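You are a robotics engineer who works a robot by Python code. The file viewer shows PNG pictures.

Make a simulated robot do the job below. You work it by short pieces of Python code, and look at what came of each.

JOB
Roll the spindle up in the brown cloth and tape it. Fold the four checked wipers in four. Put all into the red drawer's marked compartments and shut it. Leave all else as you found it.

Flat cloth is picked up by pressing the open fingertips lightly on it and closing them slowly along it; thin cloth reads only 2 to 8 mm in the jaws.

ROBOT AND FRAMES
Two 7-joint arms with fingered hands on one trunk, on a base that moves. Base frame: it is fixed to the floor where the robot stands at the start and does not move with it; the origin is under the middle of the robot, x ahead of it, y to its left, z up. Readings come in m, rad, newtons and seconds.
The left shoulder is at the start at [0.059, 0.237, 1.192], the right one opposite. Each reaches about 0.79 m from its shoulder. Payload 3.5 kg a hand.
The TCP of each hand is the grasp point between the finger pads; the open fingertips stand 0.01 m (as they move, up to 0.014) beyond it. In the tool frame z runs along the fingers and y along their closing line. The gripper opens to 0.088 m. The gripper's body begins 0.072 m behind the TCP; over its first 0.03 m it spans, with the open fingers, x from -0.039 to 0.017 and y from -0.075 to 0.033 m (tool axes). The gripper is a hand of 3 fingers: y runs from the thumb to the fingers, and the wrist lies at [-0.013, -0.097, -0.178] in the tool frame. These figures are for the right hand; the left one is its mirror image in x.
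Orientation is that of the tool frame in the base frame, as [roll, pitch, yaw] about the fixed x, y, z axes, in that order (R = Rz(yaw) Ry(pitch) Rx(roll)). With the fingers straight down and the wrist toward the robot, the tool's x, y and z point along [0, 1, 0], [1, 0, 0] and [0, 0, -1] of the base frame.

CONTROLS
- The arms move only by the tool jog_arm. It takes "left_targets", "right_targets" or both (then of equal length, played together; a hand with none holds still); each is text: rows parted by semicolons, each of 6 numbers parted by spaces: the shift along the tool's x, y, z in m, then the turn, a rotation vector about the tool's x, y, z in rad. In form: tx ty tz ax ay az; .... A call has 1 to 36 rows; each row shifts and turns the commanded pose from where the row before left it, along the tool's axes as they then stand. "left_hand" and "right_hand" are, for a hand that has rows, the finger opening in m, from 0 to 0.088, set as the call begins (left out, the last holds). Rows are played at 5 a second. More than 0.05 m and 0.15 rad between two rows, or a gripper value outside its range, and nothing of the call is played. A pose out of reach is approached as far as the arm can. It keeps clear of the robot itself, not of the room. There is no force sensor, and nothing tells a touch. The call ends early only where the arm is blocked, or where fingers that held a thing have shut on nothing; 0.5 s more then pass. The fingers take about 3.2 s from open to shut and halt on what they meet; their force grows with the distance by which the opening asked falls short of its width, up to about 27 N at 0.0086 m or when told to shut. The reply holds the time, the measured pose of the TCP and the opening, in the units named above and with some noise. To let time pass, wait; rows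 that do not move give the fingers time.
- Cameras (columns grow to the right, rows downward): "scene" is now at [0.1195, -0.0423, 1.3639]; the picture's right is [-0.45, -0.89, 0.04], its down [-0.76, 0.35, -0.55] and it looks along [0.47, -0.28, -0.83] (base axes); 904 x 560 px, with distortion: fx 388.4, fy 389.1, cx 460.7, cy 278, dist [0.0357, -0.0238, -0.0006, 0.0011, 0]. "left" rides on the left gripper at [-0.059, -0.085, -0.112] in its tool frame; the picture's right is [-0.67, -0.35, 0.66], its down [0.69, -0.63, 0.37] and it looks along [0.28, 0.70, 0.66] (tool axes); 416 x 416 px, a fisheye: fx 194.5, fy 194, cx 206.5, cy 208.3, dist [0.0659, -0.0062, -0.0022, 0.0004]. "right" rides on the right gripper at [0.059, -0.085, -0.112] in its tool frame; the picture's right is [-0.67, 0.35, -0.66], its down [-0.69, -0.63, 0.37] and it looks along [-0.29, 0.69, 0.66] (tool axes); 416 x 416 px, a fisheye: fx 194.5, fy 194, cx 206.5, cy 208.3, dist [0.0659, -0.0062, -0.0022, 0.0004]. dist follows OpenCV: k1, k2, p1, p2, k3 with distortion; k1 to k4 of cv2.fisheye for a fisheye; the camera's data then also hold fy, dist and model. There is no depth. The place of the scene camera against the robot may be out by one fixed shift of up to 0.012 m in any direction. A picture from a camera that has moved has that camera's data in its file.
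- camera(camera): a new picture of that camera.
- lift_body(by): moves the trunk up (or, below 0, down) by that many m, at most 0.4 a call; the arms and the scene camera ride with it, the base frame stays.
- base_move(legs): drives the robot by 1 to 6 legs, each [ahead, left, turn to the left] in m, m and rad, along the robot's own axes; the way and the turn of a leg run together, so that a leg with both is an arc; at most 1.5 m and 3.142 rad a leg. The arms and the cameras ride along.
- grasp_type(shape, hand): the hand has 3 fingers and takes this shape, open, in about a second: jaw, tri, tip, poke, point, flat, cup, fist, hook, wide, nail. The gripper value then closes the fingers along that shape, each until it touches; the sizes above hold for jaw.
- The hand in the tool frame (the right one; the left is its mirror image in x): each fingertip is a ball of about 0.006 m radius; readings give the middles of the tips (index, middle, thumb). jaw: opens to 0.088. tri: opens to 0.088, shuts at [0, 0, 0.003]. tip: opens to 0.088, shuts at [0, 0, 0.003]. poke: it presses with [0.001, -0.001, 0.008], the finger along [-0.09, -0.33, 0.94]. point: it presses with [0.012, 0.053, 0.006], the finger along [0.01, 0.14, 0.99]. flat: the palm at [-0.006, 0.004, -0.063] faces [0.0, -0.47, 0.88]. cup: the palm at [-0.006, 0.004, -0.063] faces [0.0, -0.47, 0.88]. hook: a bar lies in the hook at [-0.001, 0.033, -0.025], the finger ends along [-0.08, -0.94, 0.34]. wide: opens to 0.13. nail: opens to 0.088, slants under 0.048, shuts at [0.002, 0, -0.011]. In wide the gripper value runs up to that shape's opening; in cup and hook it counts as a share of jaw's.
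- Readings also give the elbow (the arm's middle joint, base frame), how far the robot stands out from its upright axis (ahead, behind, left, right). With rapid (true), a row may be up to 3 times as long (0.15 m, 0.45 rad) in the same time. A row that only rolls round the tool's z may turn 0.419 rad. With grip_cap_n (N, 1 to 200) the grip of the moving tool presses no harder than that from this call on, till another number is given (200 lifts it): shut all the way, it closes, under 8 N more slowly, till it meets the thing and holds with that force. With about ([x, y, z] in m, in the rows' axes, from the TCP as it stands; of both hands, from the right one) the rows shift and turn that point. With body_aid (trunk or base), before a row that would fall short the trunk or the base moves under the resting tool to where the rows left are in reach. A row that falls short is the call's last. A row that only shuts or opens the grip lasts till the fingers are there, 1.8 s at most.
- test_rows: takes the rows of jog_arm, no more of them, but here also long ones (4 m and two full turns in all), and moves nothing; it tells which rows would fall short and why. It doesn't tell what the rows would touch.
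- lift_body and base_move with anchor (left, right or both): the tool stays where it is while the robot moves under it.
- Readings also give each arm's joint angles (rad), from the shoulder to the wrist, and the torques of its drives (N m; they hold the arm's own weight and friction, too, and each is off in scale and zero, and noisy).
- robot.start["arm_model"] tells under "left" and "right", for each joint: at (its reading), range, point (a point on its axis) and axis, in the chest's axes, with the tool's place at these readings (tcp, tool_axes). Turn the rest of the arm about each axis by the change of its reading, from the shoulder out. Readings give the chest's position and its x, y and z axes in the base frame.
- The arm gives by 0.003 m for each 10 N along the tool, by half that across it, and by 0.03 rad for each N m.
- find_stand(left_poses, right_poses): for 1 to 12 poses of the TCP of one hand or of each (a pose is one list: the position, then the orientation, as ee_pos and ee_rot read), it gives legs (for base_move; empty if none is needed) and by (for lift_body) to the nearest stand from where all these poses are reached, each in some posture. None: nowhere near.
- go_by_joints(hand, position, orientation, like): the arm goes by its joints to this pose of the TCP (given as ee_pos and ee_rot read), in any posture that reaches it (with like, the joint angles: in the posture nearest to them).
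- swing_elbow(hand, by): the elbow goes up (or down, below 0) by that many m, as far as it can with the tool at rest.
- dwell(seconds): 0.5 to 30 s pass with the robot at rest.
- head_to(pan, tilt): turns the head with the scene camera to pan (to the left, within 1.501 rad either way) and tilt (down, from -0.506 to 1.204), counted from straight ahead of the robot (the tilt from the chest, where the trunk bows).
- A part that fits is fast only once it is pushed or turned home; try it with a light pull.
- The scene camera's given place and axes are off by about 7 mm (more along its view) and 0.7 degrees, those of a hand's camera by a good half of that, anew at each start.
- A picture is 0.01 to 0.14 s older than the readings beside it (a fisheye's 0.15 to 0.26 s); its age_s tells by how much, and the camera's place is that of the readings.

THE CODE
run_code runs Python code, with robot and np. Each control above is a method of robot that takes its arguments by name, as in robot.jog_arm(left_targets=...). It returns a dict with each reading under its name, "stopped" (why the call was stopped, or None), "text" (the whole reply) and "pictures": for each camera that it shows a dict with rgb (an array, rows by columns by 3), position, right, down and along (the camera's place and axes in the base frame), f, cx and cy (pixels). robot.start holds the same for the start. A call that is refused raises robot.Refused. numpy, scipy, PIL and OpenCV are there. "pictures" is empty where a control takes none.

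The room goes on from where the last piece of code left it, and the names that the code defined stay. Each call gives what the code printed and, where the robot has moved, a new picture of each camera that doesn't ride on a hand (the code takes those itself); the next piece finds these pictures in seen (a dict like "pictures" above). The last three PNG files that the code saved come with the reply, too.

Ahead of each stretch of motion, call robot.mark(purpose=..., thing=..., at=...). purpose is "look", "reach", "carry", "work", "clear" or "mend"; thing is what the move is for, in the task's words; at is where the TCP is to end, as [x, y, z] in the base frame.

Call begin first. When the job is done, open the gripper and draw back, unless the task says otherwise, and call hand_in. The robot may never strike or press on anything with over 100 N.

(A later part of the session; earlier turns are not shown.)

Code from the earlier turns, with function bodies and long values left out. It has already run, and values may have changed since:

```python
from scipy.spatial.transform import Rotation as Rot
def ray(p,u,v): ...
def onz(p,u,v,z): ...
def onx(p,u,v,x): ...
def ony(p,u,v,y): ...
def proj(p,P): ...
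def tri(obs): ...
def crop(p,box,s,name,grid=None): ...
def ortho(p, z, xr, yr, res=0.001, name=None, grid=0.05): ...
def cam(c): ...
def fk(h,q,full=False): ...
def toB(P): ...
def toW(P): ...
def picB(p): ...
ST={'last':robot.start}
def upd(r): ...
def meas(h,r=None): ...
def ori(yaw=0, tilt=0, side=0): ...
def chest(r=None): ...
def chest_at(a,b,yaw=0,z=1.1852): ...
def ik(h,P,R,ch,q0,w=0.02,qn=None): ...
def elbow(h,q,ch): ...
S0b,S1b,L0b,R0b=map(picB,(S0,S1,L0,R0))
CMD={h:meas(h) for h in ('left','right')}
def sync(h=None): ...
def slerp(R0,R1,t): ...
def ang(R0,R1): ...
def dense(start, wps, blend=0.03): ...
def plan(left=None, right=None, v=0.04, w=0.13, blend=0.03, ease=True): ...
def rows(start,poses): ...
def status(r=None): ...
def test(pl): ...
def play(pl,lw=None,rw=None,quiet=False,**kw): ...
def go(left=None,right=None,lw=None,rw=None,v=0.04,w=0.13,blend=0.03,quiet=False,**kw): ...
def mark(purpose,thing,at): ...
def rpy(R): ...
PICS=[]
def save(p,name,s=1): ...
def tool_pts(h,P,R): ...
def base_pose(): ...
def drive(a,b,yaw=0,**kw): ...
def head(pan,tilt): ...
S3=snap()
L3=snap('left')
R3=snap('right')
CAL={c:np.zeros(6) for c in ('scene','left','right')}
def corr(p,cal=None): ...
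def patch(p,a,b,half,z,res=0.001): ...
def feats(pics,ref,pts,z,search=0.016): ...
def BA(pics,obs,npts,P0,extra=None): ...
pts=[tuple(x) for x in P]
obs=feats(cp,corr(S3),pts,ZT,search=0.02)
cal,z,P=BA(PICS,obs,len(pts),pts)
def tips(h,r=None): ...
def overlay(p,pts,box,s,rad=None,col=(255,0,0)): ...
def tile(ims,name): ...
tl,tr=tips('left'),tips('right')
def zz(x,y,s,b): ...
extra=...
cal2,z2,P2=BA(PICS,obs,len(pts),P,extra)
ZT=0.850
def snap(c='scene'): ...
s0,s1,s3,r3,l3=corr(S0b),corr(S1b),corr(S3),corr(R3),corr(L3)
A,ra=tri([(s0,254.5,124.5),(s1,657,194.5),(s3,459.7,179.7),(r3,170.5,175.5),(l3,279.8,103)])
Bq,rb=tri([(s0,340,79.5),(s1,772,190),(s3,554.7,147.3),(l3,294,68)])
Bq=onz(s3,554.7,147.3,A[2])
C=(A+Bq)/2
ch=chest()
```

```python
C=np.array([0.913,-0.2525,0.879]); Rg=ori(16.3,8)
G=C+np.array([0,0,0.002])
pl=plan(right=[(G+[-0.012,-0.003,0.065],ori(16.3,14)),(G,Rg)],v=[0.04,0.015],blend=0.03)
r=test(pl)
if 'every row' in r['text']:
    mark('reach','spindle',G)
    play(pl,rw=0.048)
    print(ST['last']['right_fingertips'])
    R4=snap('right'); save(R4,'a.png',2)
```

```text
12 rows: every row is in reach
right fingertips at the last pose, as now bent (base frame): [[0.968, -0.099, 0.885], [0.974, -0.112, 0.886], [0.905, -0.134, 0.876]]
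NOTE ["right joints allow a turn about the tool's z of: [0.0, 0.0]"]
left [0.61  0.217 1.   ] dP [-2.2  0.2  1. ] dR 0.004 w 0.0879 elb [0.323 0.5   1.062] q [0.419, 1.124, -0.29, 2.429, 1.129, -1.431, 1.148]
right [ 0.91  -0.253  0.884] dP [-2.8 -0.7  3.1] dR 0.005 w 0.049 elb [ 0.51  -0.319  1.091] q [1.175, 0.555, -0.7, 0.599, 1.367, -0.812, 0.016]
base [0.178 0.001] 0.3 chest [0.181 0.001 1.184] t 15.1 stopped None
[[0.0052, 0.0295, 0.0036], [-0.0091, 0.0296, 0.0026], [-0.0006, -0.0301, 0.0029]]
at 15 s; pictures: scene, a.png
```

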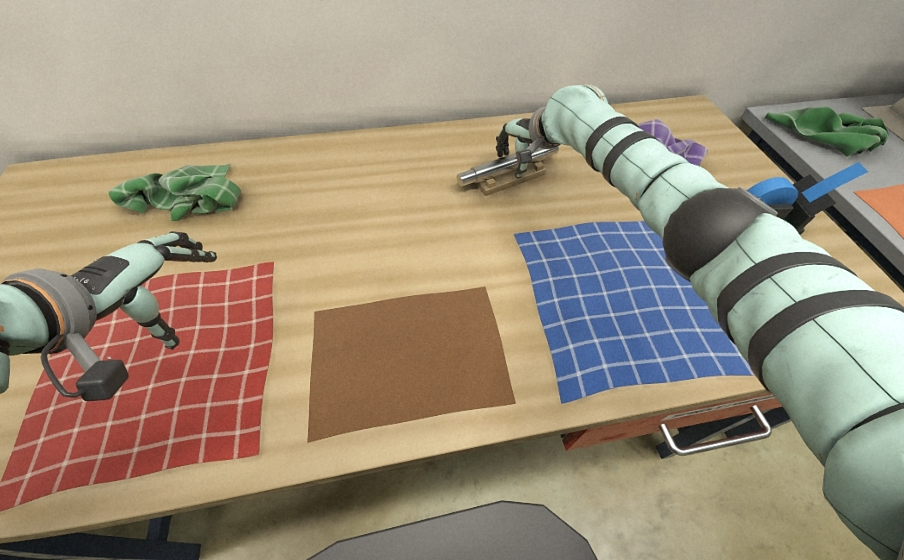

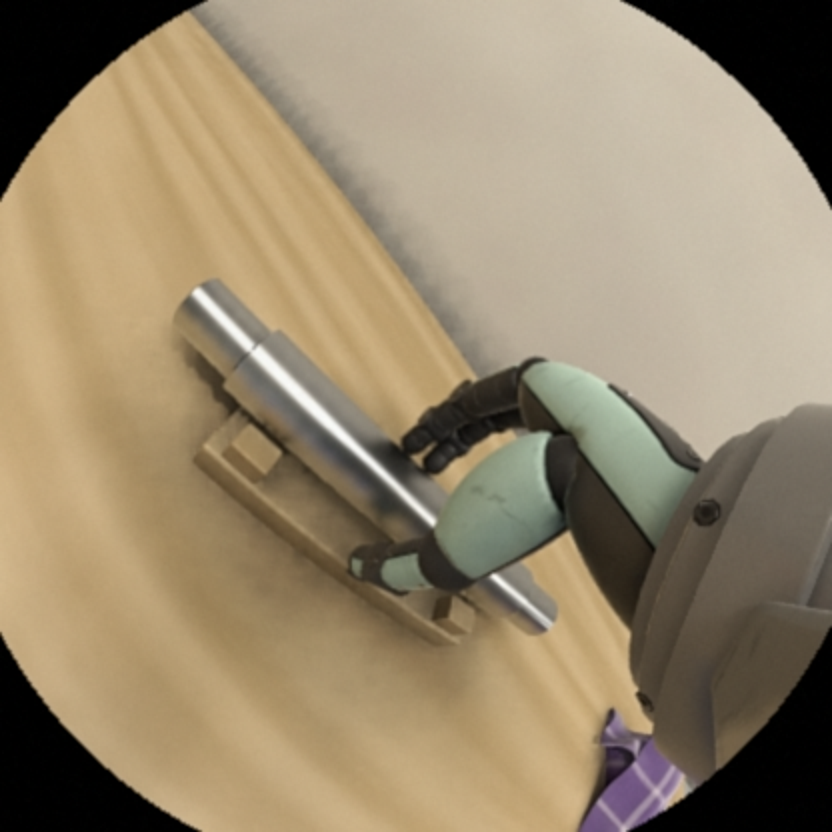

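```python
crop(R4,(75,125,295,335),5,'a.png',10)
im=overlay(R4,[A,Bq,C]+list(tips('right')),(75,125,295,335),5); im.save('b.png')
P,R=meas('right')
a=onz(R4,97,149,0.8795); b=onz(R4,272,309,0.8795); print(a,b,np.linalg.norm(a-b),((a+b)/2-P)@R,(a-P)@R,(b-P)@R)
```

```text
[ 0.883 -0.145  0.879] [ 0.946 -0.366  0.879] 0.22984787988926125 [-0.003  0.003  0.005] [0.112 0.003 0.005] [-0.118  0.002  0.005]
at 15 s; pictures: a.png, b.png
```

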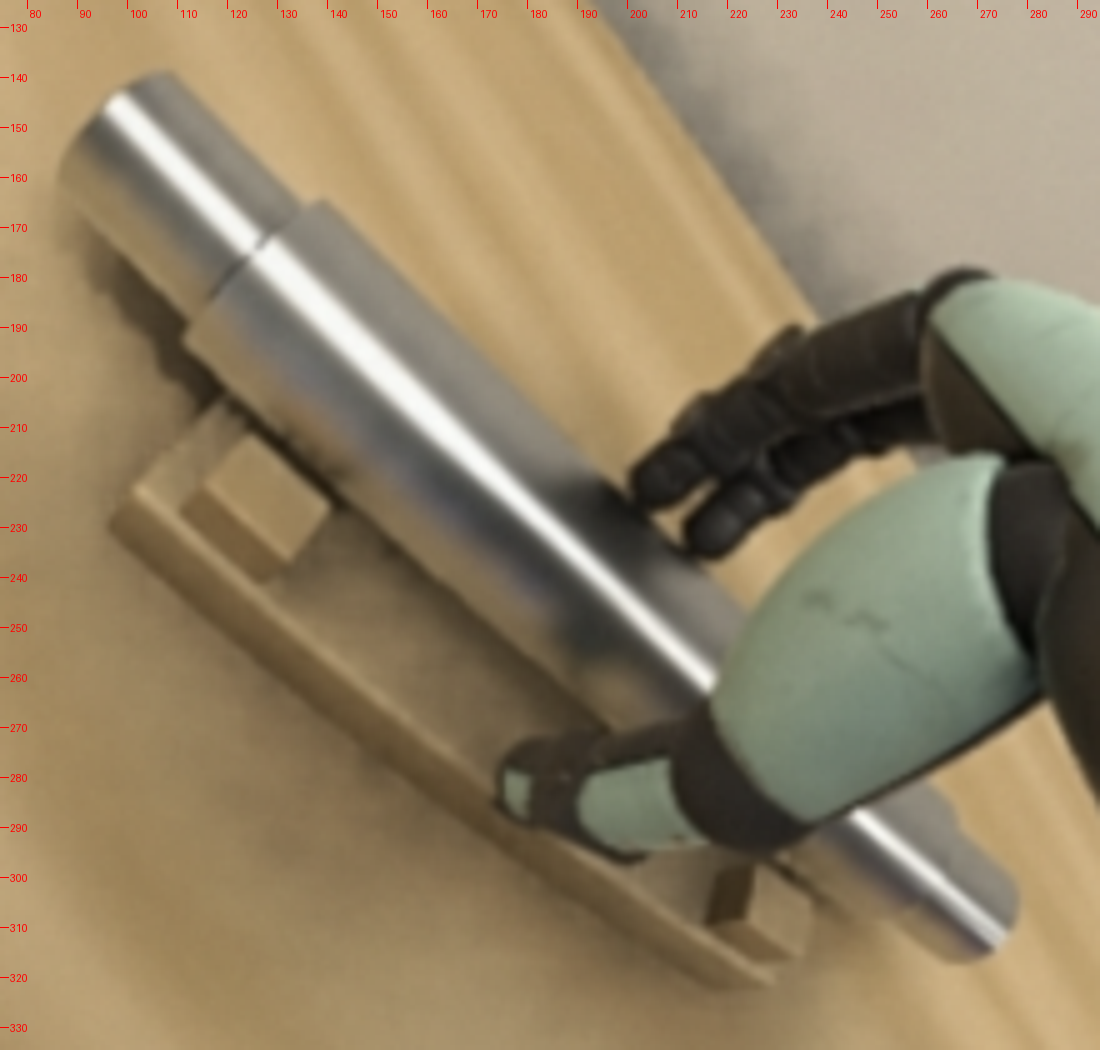

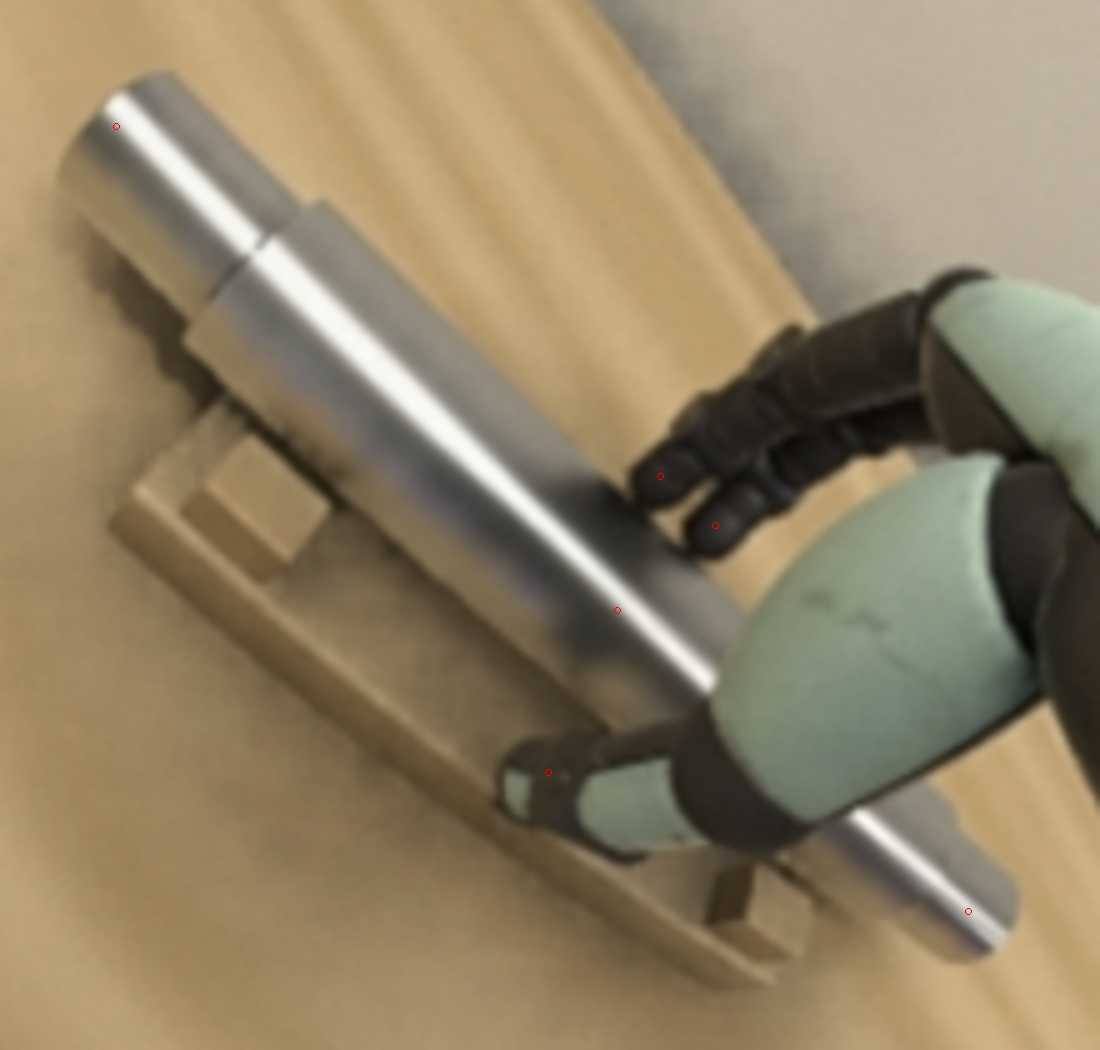

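```python
sync('right'); P,R=CMD['right']
G=P+R@np.array([0,0.003,0.005])
go(right=[(G,R)],v=0.01,quiet=True)
def hold(n=1,hands=('right',),lw=None,rw=None,quiet=False,**kw):
    return play({h:[CMD[h]]*n for h in hands},lw,rw,quiet,**kw)
hold(2,rw=0.0)
print(ST['last']['right_fingertips'])
mark('carry','spindle',[0.66,-0.1,0.95])
go(right=[(G+[-0.004,0,0.04],R)],v=0.015)
print(ST['last']['right_fingertips'])
R5=snap('right'); save(R5,'a.png',2)
```

```text
NOTE ["right joints allow a turn about the tool's z of: [0.0, 0.0]"]
NOTE ["right joints allow a turn about the tool's z of: [0.0, 0.0]"]
left [0.611 0.217 1.   ] dP [-1.7  0.2  0.8] dR 0.002 w 0.0879 elb [0.323 0.5   1.062] q [0.419, 1.124, -0.29, 2.431, 1.129, -1.431, 1.148]
right [ 0.914 -0.252  0.878] dP [ 0.3  0.4 -1.1] dR 0.007 w 0.0199 elb [ 0.515 -0.307  1.093] q [1.197, 0.52, -0.684, 0.511, 1.391, -0.794, -0.058]
base [0.178 0.001] 0.3 chest [0.182 0.001 1.184] t 17.7 stopped None
[[0.0025, 0.0155, 0.0028], [-0.009, 0.0157, 0.0032], [-0.0005, -0.0193, 0.0014]]
NOTE ["right joints allow a turn about the tool's z of: [1.222, -0.175]"]
left [0.611 0.216 1.   ] dP [-1.2 -0.3  0.7] dR 0.002 w 0.0879 elb [0.323 0.5   1.063] q [0.417, 1.126, -0.288, 2.433, 1.129, -1.433, 1.15]
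right [ 0.91  -0.252  0.92 ] dP [0.5 0.4 0.1] dR 0.003 w 0.0185 elb [ 0.508 -0.337  1.1  ] q [1.18, 0.623, -0.698, 0.745, 1.342, -0.913, 0.159]
base [0.178 0.001] 0.3 chest [ 0.183 -0.     1.184] t 19.7 stopped None
[[0.0025, 0.0155, 0.0028], [-0.009, 0.0157, 0.0032], [-0.0005, -0.0193, 0.0014]]
at 20 s; pictures: scene, a.png
```

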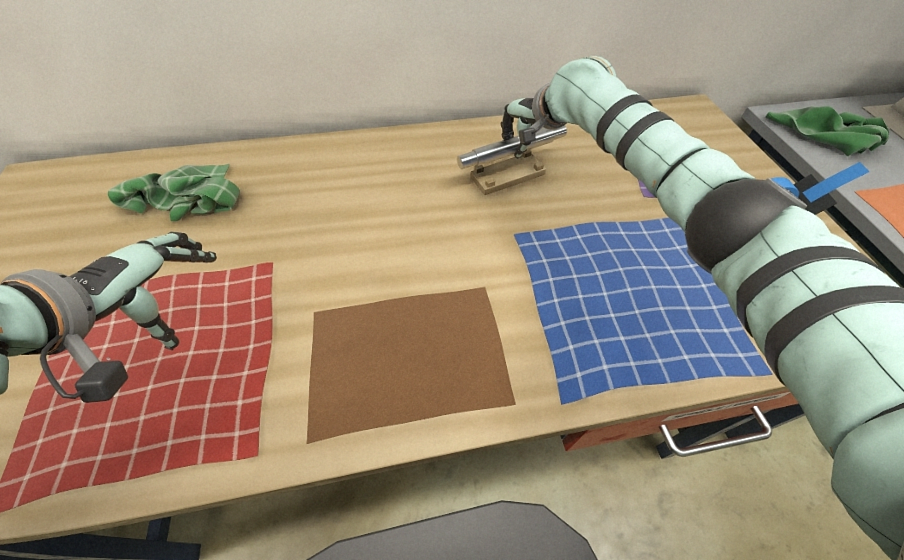

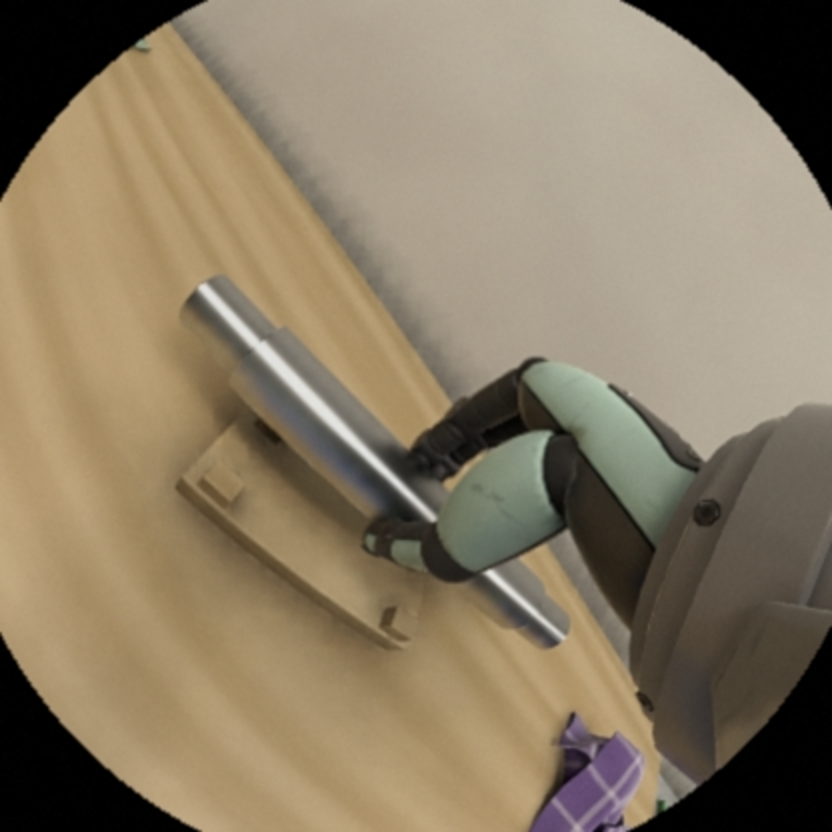

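```python
_play=play
def play(pl,lw=None,rw=None,quiet=False,**kw):
    n=len(next(iter(pl.values())))
    for i in range(0,n,36):
        a={h+'_targets':rows(CMD[h],ps[i:i+36]) for h,ps in pl.items()}
        if lw is not None: a['left_hand']=lw
        if rw is not None: a['right_hand']=rw
        r=upd(robot.jog_arm(**a,**kw))
        for h,ps in pl.items(): CMD[h]=ps[i:i+36][-1]
        extra=[l for l in r['text'].split('\n') if not any(l.startswith(k) for k in robot.start.keys()) and 'joints allow' not in l]
        if extra: print('NOTE',extra)
        if r['stopped']:
            status(); raise RuntimeError('stopped: %s'%r['stopped'])
    if not quiet: status()
    return r
def ok(pl):
    r=test(pl); 
    if 'every row is in reach' not in r['text']: raise RuntimeError('not in reach')
    return pl
mark('carry','spindle',[0.558,-0.004,0.868])
drive(0.07,0.0,0)
T=np.array([0.558,-0.004,0.890])
pl=ok(plan(right=[([0.72,-0.17,0.93],ori(10,6)),(T,ori(-1.6,0))],v=0.03,blend=0.06))
play(pl)
head(0.0,0.9)
S6=snap();R6=snap('right');L6=snap('left')
crop(S6,(330,180,630,400),4,'a.png',10); save(L6,'b.png',2); save(R6,'c.png',2)
```

```text
left [0.504 0.214 1.   ] dP [0. 0. 0.] dR 0.000 w 0.0879 elb [0.218 0.499 1.062] q [0.419, 1.124, -0.29, 2.431, 1.129, -1.431, 1.148]
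right [ 0.8   -0.256  0.919] dP [0. 0. 0.] dR 0.000 w 0.0165 elb [ 0.398 -0.338  1.1  ] q [1.18, 0.62, -0.698, 0.738, 1.342, -0.909, 0.154]
base [ 0.069 -0.002] -0.3 chest [ 0.074 -0.     1.184] t 21.5 stopped None
13 rows: every row is in reach
right fingertips at the last pose, as now bent (base frame): [[0.566, 0.084, 0.885], [0.57, 0.067, 0.886], [0.534, 0.072, 0.887]]
left [0.504 0.215 0.999] dP [ 0.2  1.  -0.2] dR 0.002 w 0.0879 elb [0.218 0.499 1.062] q [0.419, 1.122, -0.291, 2.429, 1.129, -1.431, 1.148]
right [ 0.558 -0.004  0.889] dP [-0.2  0.1 -0.7] dR 0.003 w 0.0174 elb [ 0.364 -0.278  1.005] q [0.946, 0.349, -0.934, 1.772, 0.979, -2.051, 1.908]
base [ 0.069 -0.002] -0.3 chest [0.074 0.001 1.185] t 25.2 stopped None
at 26 s; pictures: scene, a.png, b.png, c.png
```

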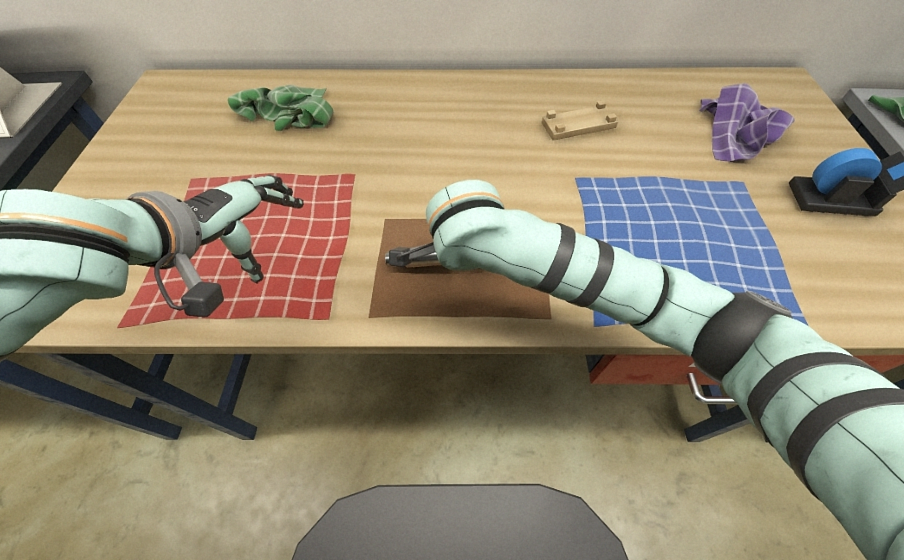

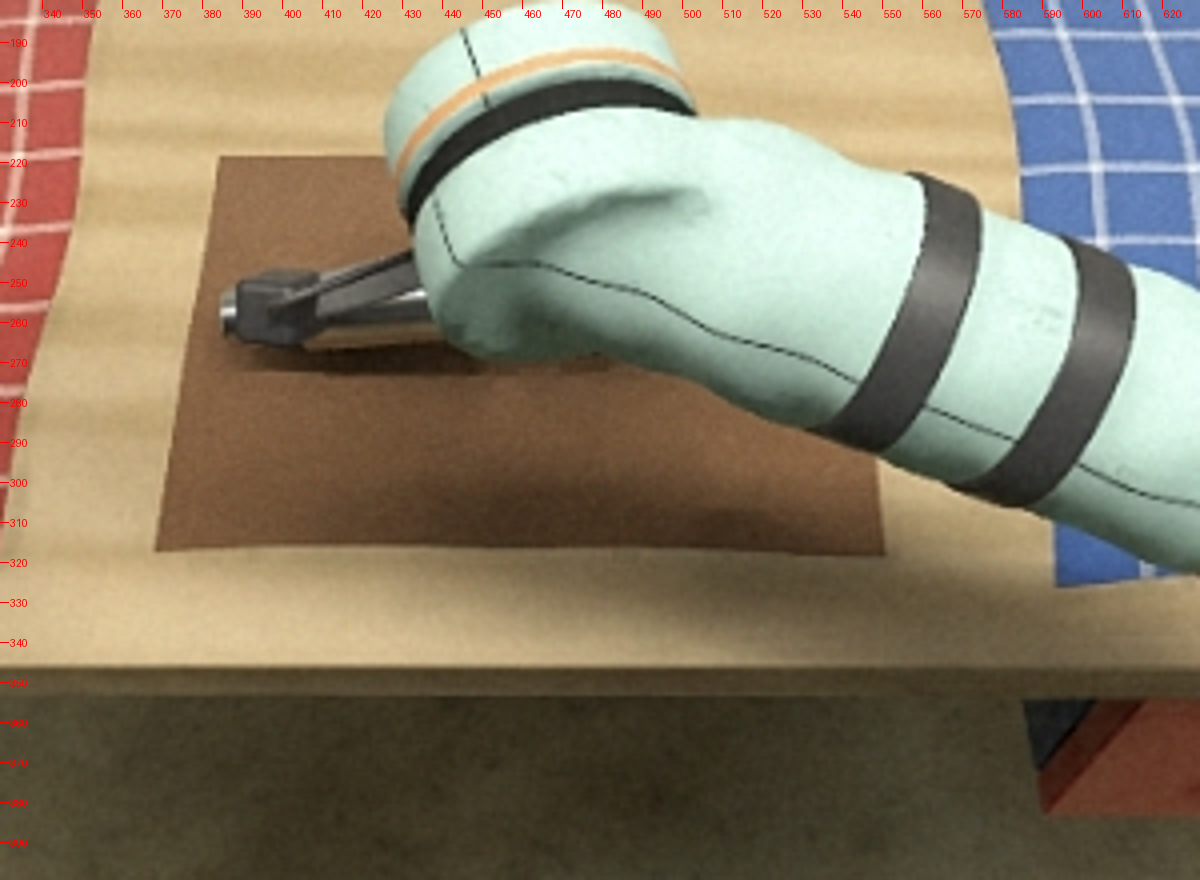

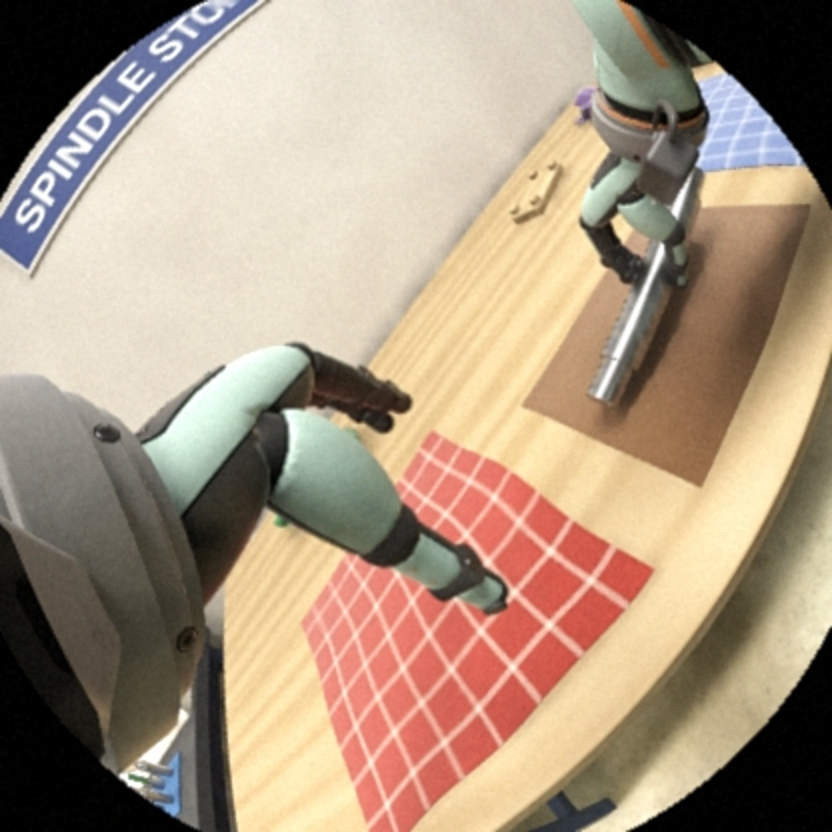

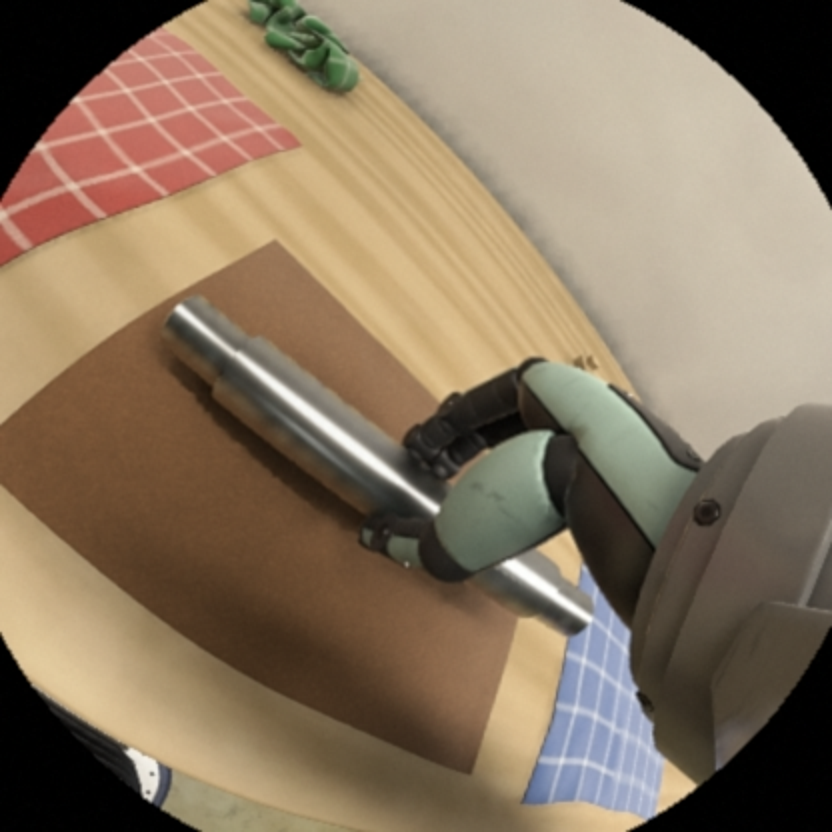

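```python
A,ra=tri([(S6,384.8,257.5),(L6,300.5,197),(R6,91,157.5)])
Bq,rb=tri([(L6,345.5,88),(R6,289,307)])
print(A,ra,Bq,rb,np.linalg.norm(A-Bq),(A+Bq)/2)
print(ST['last']['right_fingertips'])
print([onz(S6,u,v,ZT) for u,v in [(384,218.3),(368,317),(550.8,318)]],[onz(R6,u,v,ZT) for u,v in [(138,119.5),(235.5,386.5)]],[onz(L6,u,v,ZT) for u,v in [(261.5,202.5),(350.5,243),(404.5,102.5)]])
crop(L6,(280,70,370,220),7,'a.png',10)
```

```text
[0.555 0.107 0.883] [0.0027, 0.0006, 0.0022] [ 0.536 -0.076  0.929] [0.0019, 0.0019] 0.18952970334807648 [0.546 0.016 0.906]
[[0.0062, 0.0148, 0.0038], [-0.0094, 0.0148, 0.0035], [0.0016, -0.0187, 0.0022]]
[array([0.665, 0.127, 0.85 ]), array([0.474, 0.133, 0.85 ]), array([ 0.468, -0.136,  0.85 ])] [array([0.663, 0.125, 0.85 ]), array([ 0.466, -0.138,  0.85 ])] [array([0.661, 0.124, 0.85 ]), array([0.472, 0.132, 0.85 ]), array([ 0.467, -0.134,  0.85 ])]
at 26 s; pictures: a.png
```

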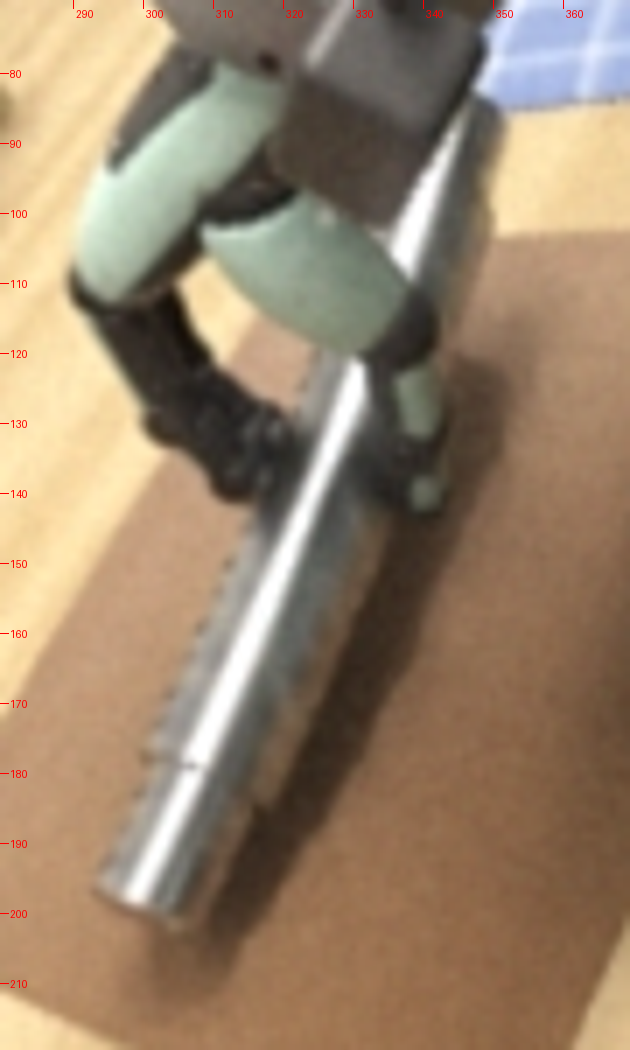

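```python
o,d=ray(R6,290,306.5); ts=np.linspace(0.1,0.4,600); k=np.argmin([abs(np.linalg.norm(o+d*t-A)-0.222) for t in ts]); Bq=o+d*ts[k]
Cs=(A+Bq)/2; print(Bq,Cs,proj(L6,Bq))
ax=(A-Bq)/np.linalg.norm(A-Bq); want=np.array([np.sin(np.radians(1.5)),np.cos(np.radians(1.5)),0])
rv=np.cross(ax,want); print(np.degrees(rv))
tile([overlay(L6,[A+(Bq-A)*t for t in np.linspace(0,1,7)],(280,70,370,220),5,0.015),overlay(R6,[A+(Bq-A)*t for t in np.linspace(0,1,7)],(70,135,310,330),4,0.015)],'a.png')
```

```text
[ 0.553 -0.113  0.912] [ 0.554 -0.003  0.898] [[345.867  84.528]]
[ 7.271 -0.19  -0.948]
at 26 s; pictures: a.png
```

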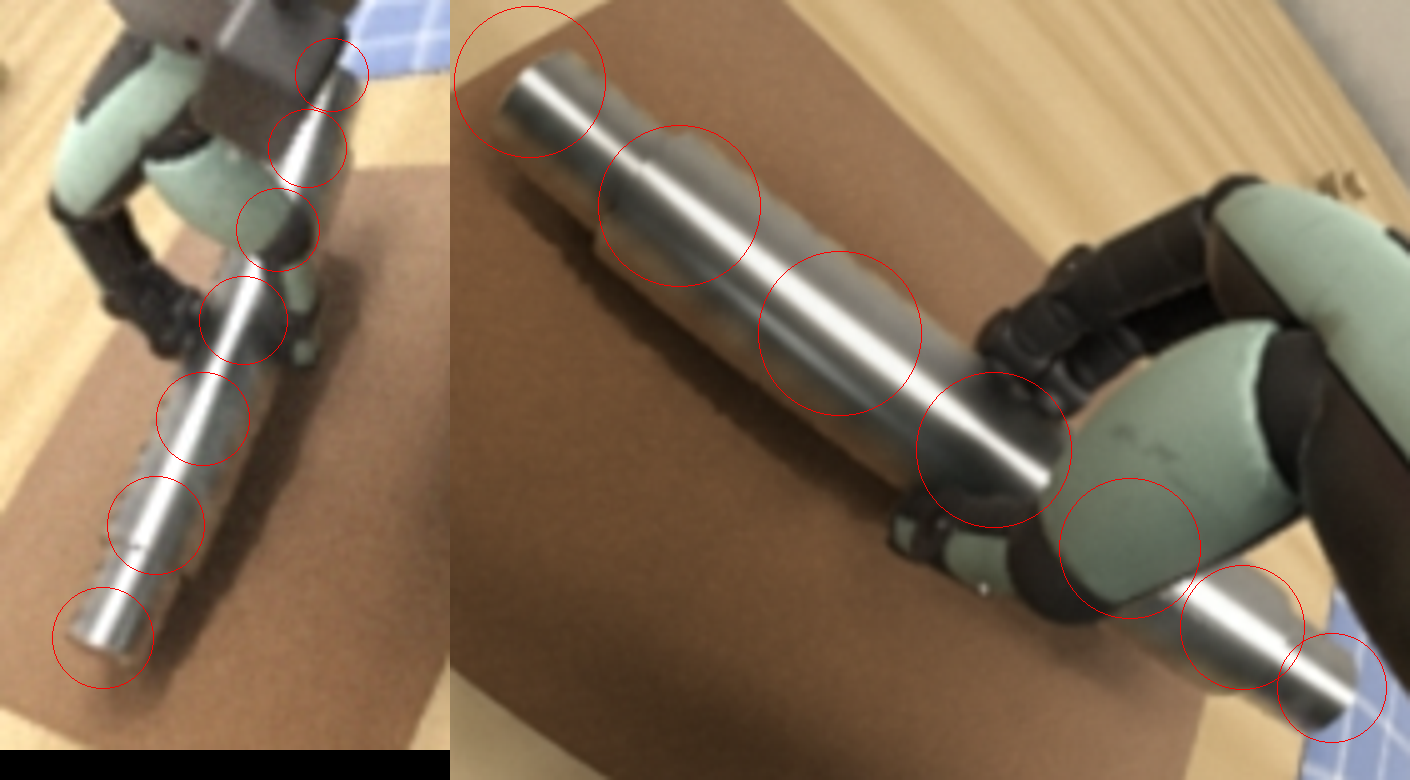

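```python
P,R=CMD['right']
dR=Rot.from_rotvec(np.radians([6.0,0,-0.9])).as_matrix()
tgt=np.array([0.558,-0.004,0.8675])
P2=tgt+dR@(P-Cs); P2[2]=max(P2[2],0.8615); print(P2)
go(right=[(P2+[0,0,0.008],dR@R),(P2,dR@R)],v=[0.012,0.004],w=0.04,blend=0.003)
print(ST['last']['right_fingertips'],ST['last']['right_joint torques'])
mark('clear','spindle',P2+[0,0,0.06])
hold(2,rw=0.040)
print(ST['last']['right_fingertips'],ST['last']['right_joint torques'])
R7=snap('right');L7=snap('left')
crop(L7,(260,70,410,250),5,'a.png',10); save(R7,'b.png',2)
```

```text
[ 0.562 -0.004  0.862]
left [0.504 0.215 0.999] dP [ 0.2  1.1 -0.2] dR 0.002 w 0.0879 elb [0.218 0.499 1.062] q [0.419, 1.124, -0.29, 2.429, 1.129, -1.431, 1.147]
right [ 0.562 -0.004  0.862] dP [-0.   0.2  0.1] dR 0.006 w 0.0171 elb [ 0.351 -0.293  0.994] q [0.888, 0.384, -0.948, 1.751, 0.866, -1.834, 1.861]
base [ 0.069 -0.002] -0.3 chest [0.074 0.001 1.185] t 27.8 stopped None
[[0.0062, 0.0148, 0.0038], [-0.0092, 0.0156, 0.0034], [-0.0014, -0.0178, 0.002]] [15.04, 1.47, 6.66, 5.32, -1.33, 0.05, 0.16]
left [0.504 0.215 1.   ] dP [-0.3  1.   0. ] dR 0.003 w 0.0879 elb [0.219 0.499 1.062] q [0.421, 1.122, -0.291, 2.426, 1.127, -1.431, 1.145]
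right [ 0.561 -0.004  0.861] dP [-0.9 -0.1 -0.2] dR 0.006 w 0.04 elb [ 0.351 -0.293  0.994] q [0.887, 0.384, -0.949, 1.749, 0.862, -1.833, 1.859]
base [ 0.069 -0.002] -0.3 chest [0.073 0.001 1.185] t 29.5 stopped None
[[0.0051, 0.0261, 0.0035], [-0.0097, 0.0254, 0.0035], [-0.0003, -0.0279, 0.0018]] [11.21, 2.31, 4.11, 2.81, -0.26, -0.08, 0.05]
at 30 s; pictures: scene, a.png, b.png
```

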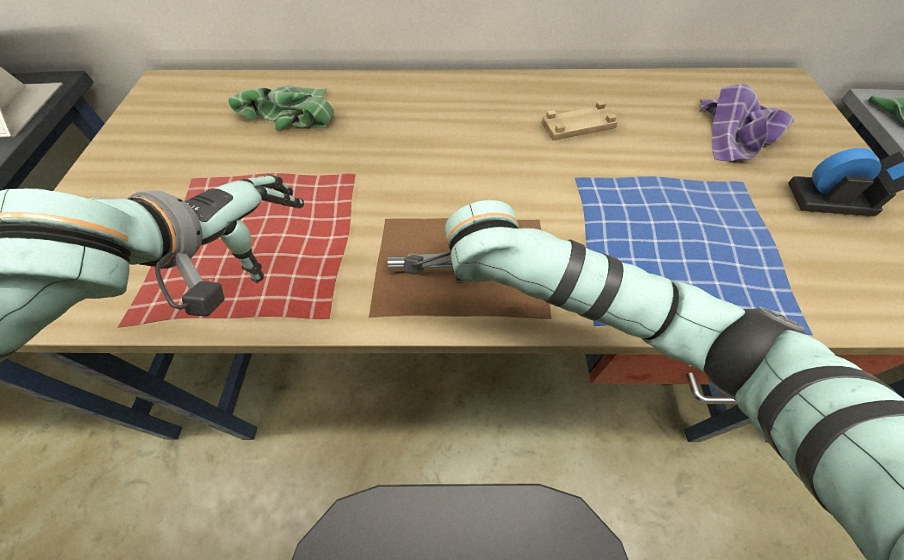

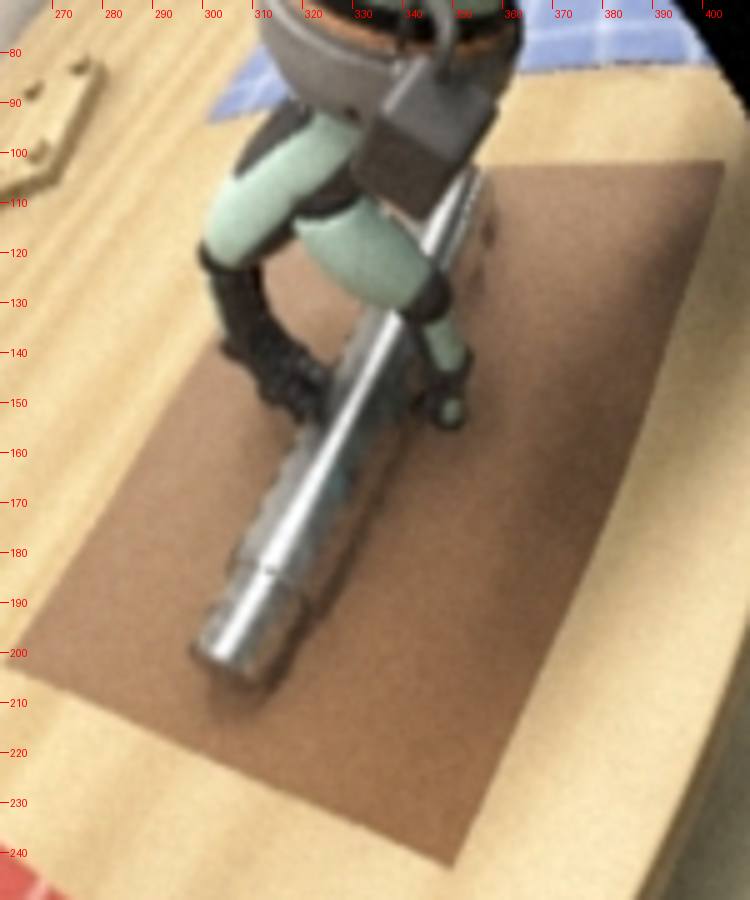

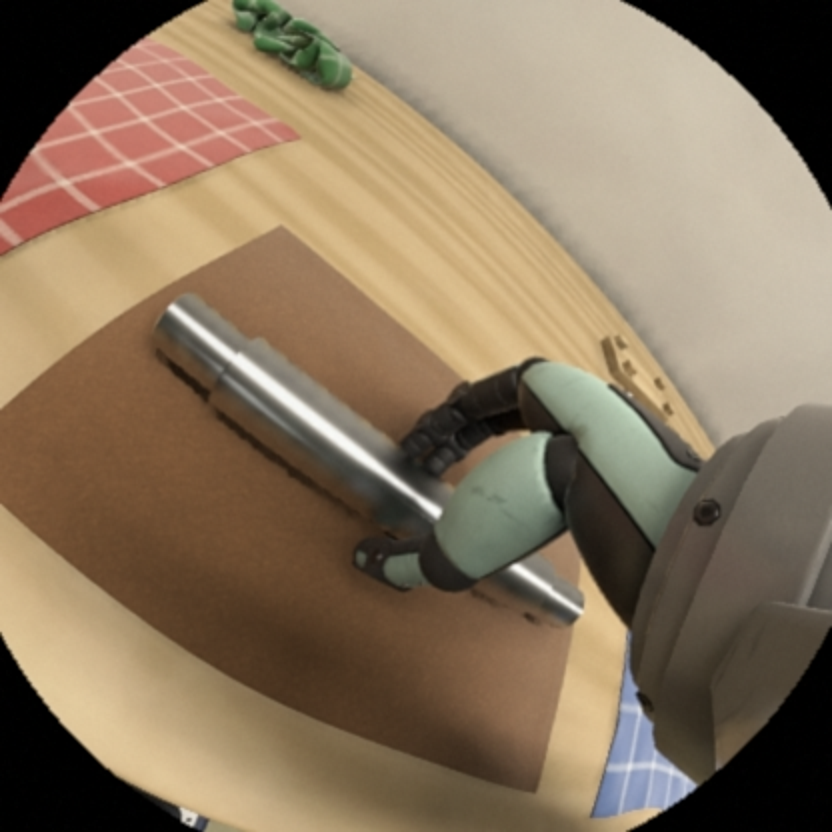

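```python
def jac(h,r):
    P,Rt,pts,axs=fk(h,np.array(r[h+'_joint angles']),True); Rc=chest(r)[1]
    return np.array([Rc@np.cross(axs[i],P-pts[i]) for i in range(7)])
def force(h,r,r0):
    J=jac(h,r); dt=np.array(r[h+'_joint torques'])-np.array(r0[h+'_joint torques'])
    W=np.array([0.15,0.15,0.3,0.3,1,1,1])[:,None]
    return -np.linalg.lstsq(J*W,dt*W[:,0],rcond=None)[0]
print(tri([(L7,304.5,202),(R7,85.5,160)]), onz(R7,284,306,0.8655))
NL=np.array([0.473,0.132,0]);NR=np.array([0.467,-0.136,0])
RLp=ori(-41.5,0);RRp=ori(38.5,0)
def cpinch(corner,diag,R,w,inset=0.010,z=0.866):
    p=corner+np.array([diag[0],diag[1],0])/np.hypot(*diag)*inset+R[:,1]*(w/2+0.0065); p[2]=z; return p
PLp=cpinch(NL,(1,-1.05),RLp,0.032);PRp=cpinch(NR,(1.05,1),RRp,0.032); print(PLp,PRp)
P,R=CMD['right']; Pl,Rl=CMD['left']
pl=ok(plan(left=[(Pl+[0,-0.005,-0.01],Rl),(PLp+[0,0.01,0.045],RLp),(PLp,RLp)],right=[(P+[0,0,0.05],R),(PRp+[0,0,0.045],RRp),(PRp,RRp)],v=[0.025,0.04,0.02],blend=0.015))
mark('reach','brown cloth',PRp)
n1=3
play({h:p[:n1] for h,p in pl.items()},lw=0.032,quiet=True) if False else None
r0=play(pl,lw=0.034,rw=0.040)
S8=snap();R8=snap('right');L8=snap('left')
crop(S8,(330,180,630,400),4,'a.png',10); save(L8,'b.png',2); save(R8,'c.png',2)
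```

```text
(array([0.556, 0.106, 0.867]), [0.001, 0.001]) [ 0.556 -0.115  0.866]
[0.497 0.11  0.866] [ 0.492 -0.115  0.866]
11 rows: every row is in reach
left fingertips at the last pose, as now bent (base frame): [[0.514, 0.149, 0.864], [0.523, 0.16, 0.863], [0.434, 0.208, 0.865]]
right fingertips at the last pose, as now bent (base frame): [[0.517, -0.021, 0.862], [0.528, -0.031, 0.862], [0.485, -0.063, 0.863]]
left [0.496 0.11  0.866] dP [-0.4 -0.1  0.1] dR 0.003 w 0.0339 elb [0.278 0.423 1.001] q [0.604, 0.798, -0.733, 2.105, 1.112, -1.401, 0.787]
right [ 0.492 -0.115  0.865] dP [ 0.1 -0.1 -0.8] dR 0.004 w 0.0398 elb [ 0.284 -0.437  1.022] q [0.665, 0.873, -0.838, 2.133, 1.061, -1.342, 0.916]
base [ 0.069 -0.002] -0.3 chest [ 0.073 -0.     1.184] t 32.8 stopped None
at 33 s; pictures: scene, a.png, b.png, c.png
```

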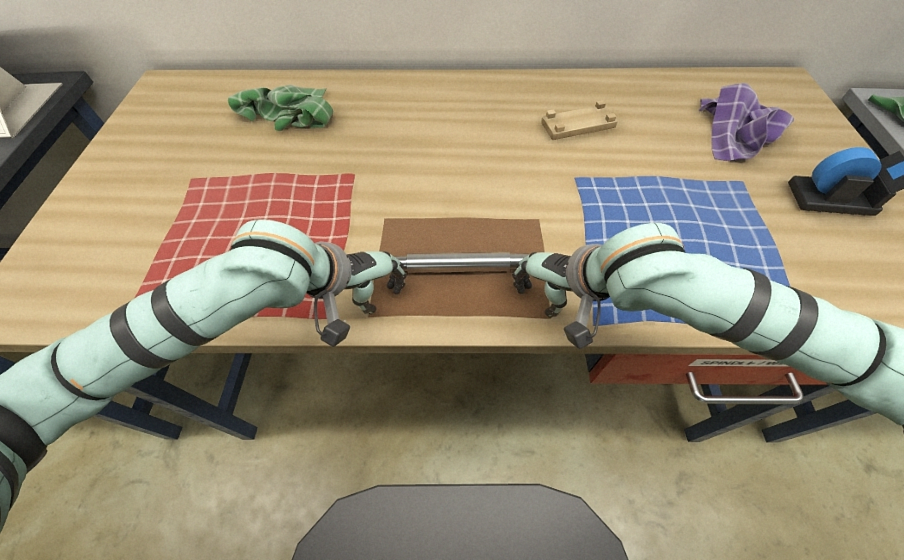

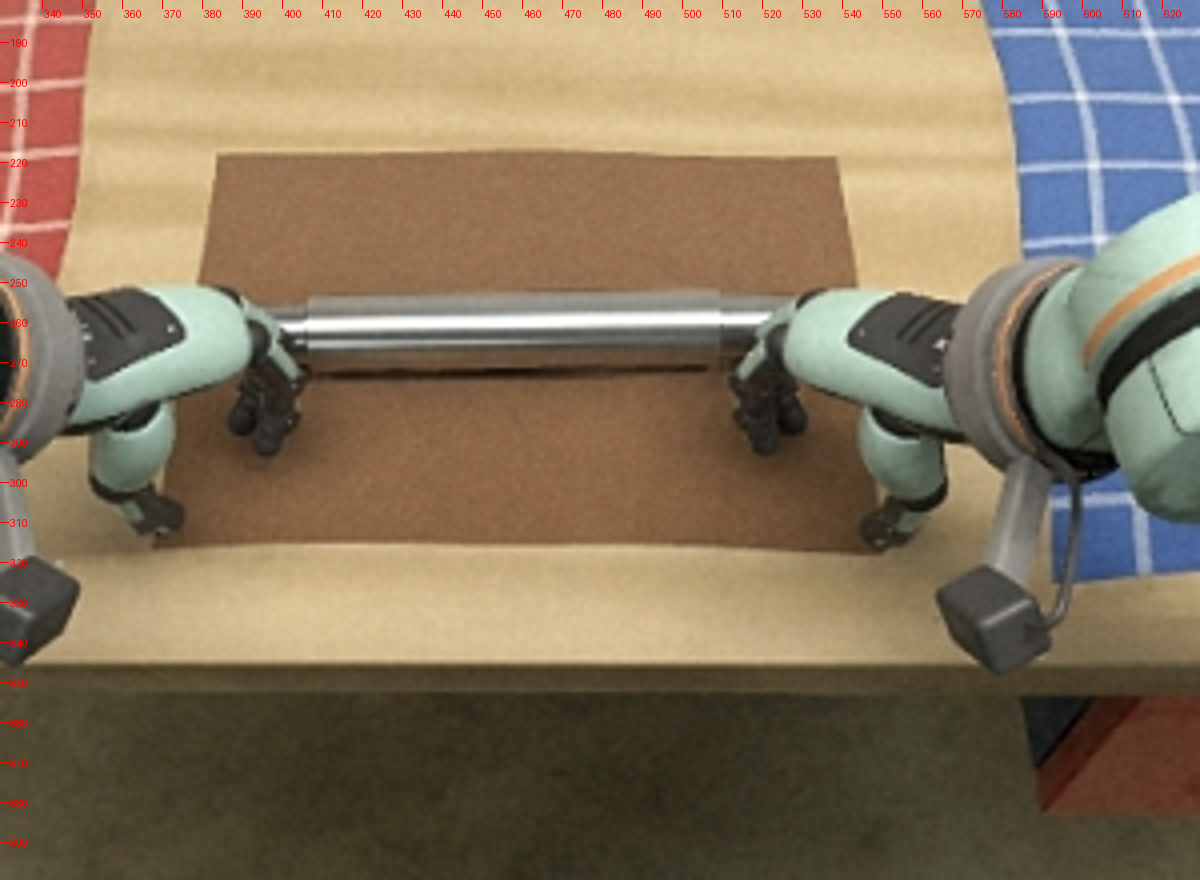

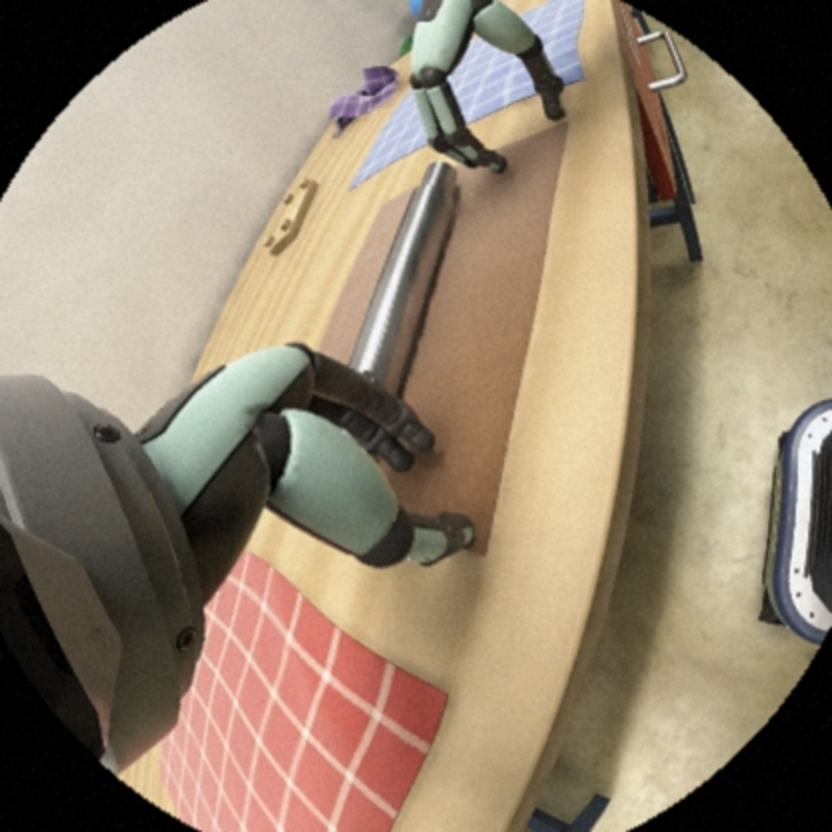

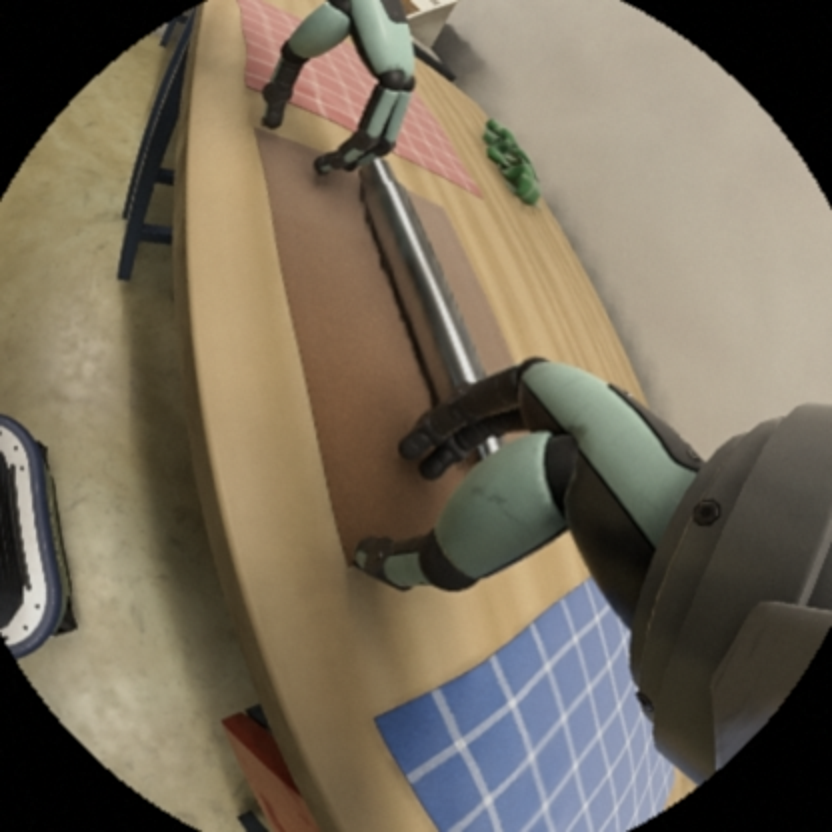

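```python
def zmove(dz,hands=('left','right'),**kw):
    return play({h:[(CMD[h][0]+[0,0,dz[h] if isinstance(dz,dict) else dz],CMD[h][1])] for h in hands},quiet=True,**kw)
r0=zmove(-0.003,rw=0.034)
def rep(r,r0,hands=('left','right')):
    for h in hands: print(h,'cmd %.4f meas %.4f'%(CMD[h][0][2],meas(h,r)[0][2]),'F',force(h,r,r0).round(1),'dt',(np.array(r[h+'_joint torques'])-r0[h+'_joint torques']).round(2),np.array(r[h+'_fingertips'])[:,2])
rep(r0,r0)
done=set()
for i in range(4):
    hs=[h for h in ('left','right') if h not in done]
    if not hs: break
    r=zmove(-0.002,hs); rep(r,r0)
    for h in hs:
        if force(h,r,r0)[2]>2.0: done.add(h)
```

```text
left cmd 0.8630 meas 0.8635 F [-0. -0. -0.] dt [0. 0. 0. 0. 0. 0. 0.] [0.004 0.002 0.003]
right cmd 0.8630 meas 0.8627 F [-0. -0. -0.] dt [0. 0. 0. 0. 0. 0. 0.] [0.003 0.004 0.002]
left cmd 0.8610 meas 0.8610 F [-0.4  0.2  0.4] dt [-0.22  0.04 -0.03 -0.07 -0.04  0.02 -0.04] [0.004 0.002 0.003]
right cmd 0.8610 meas 0.8603 F [ 1.   0.6 -0.5] dt [-0.07  0.04 -0.09  0.12  0.12 -0.07  0.02] [0.004 0.004 0.002]
left cmd 0.8590 meas 0.8596 F [ 1.  -0.6  0.6] dt [-0.26  0.22 -0.37 -0.21  0.14 -0.15 -0.01] [0.004 0.002 0.003]
right cmd 0.8590 meas 0.8600 F [1.3 0.7 2.2] dt [-1.12 -0.01 -0.97 -0.48  0.27 -0.26  0.  ] [0.004 0.003 0.002]
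left cmd 0.8570 meas 0.8594 F [0.7 0.1 5.5] dt [-1.75  0.09 -1.96 -1.16  0.26 -0.37 -0.04] [0.004 0.002 0.003]
right cmd 0.8590 meas 0.8599 F [1.1 0.3 3.3] dt [-0.97 -0.05 -1.28 -0.76  0.33 -0.26 -0.03] [0.004 0.003 0.002]
at 35 s; pictures: scene
```

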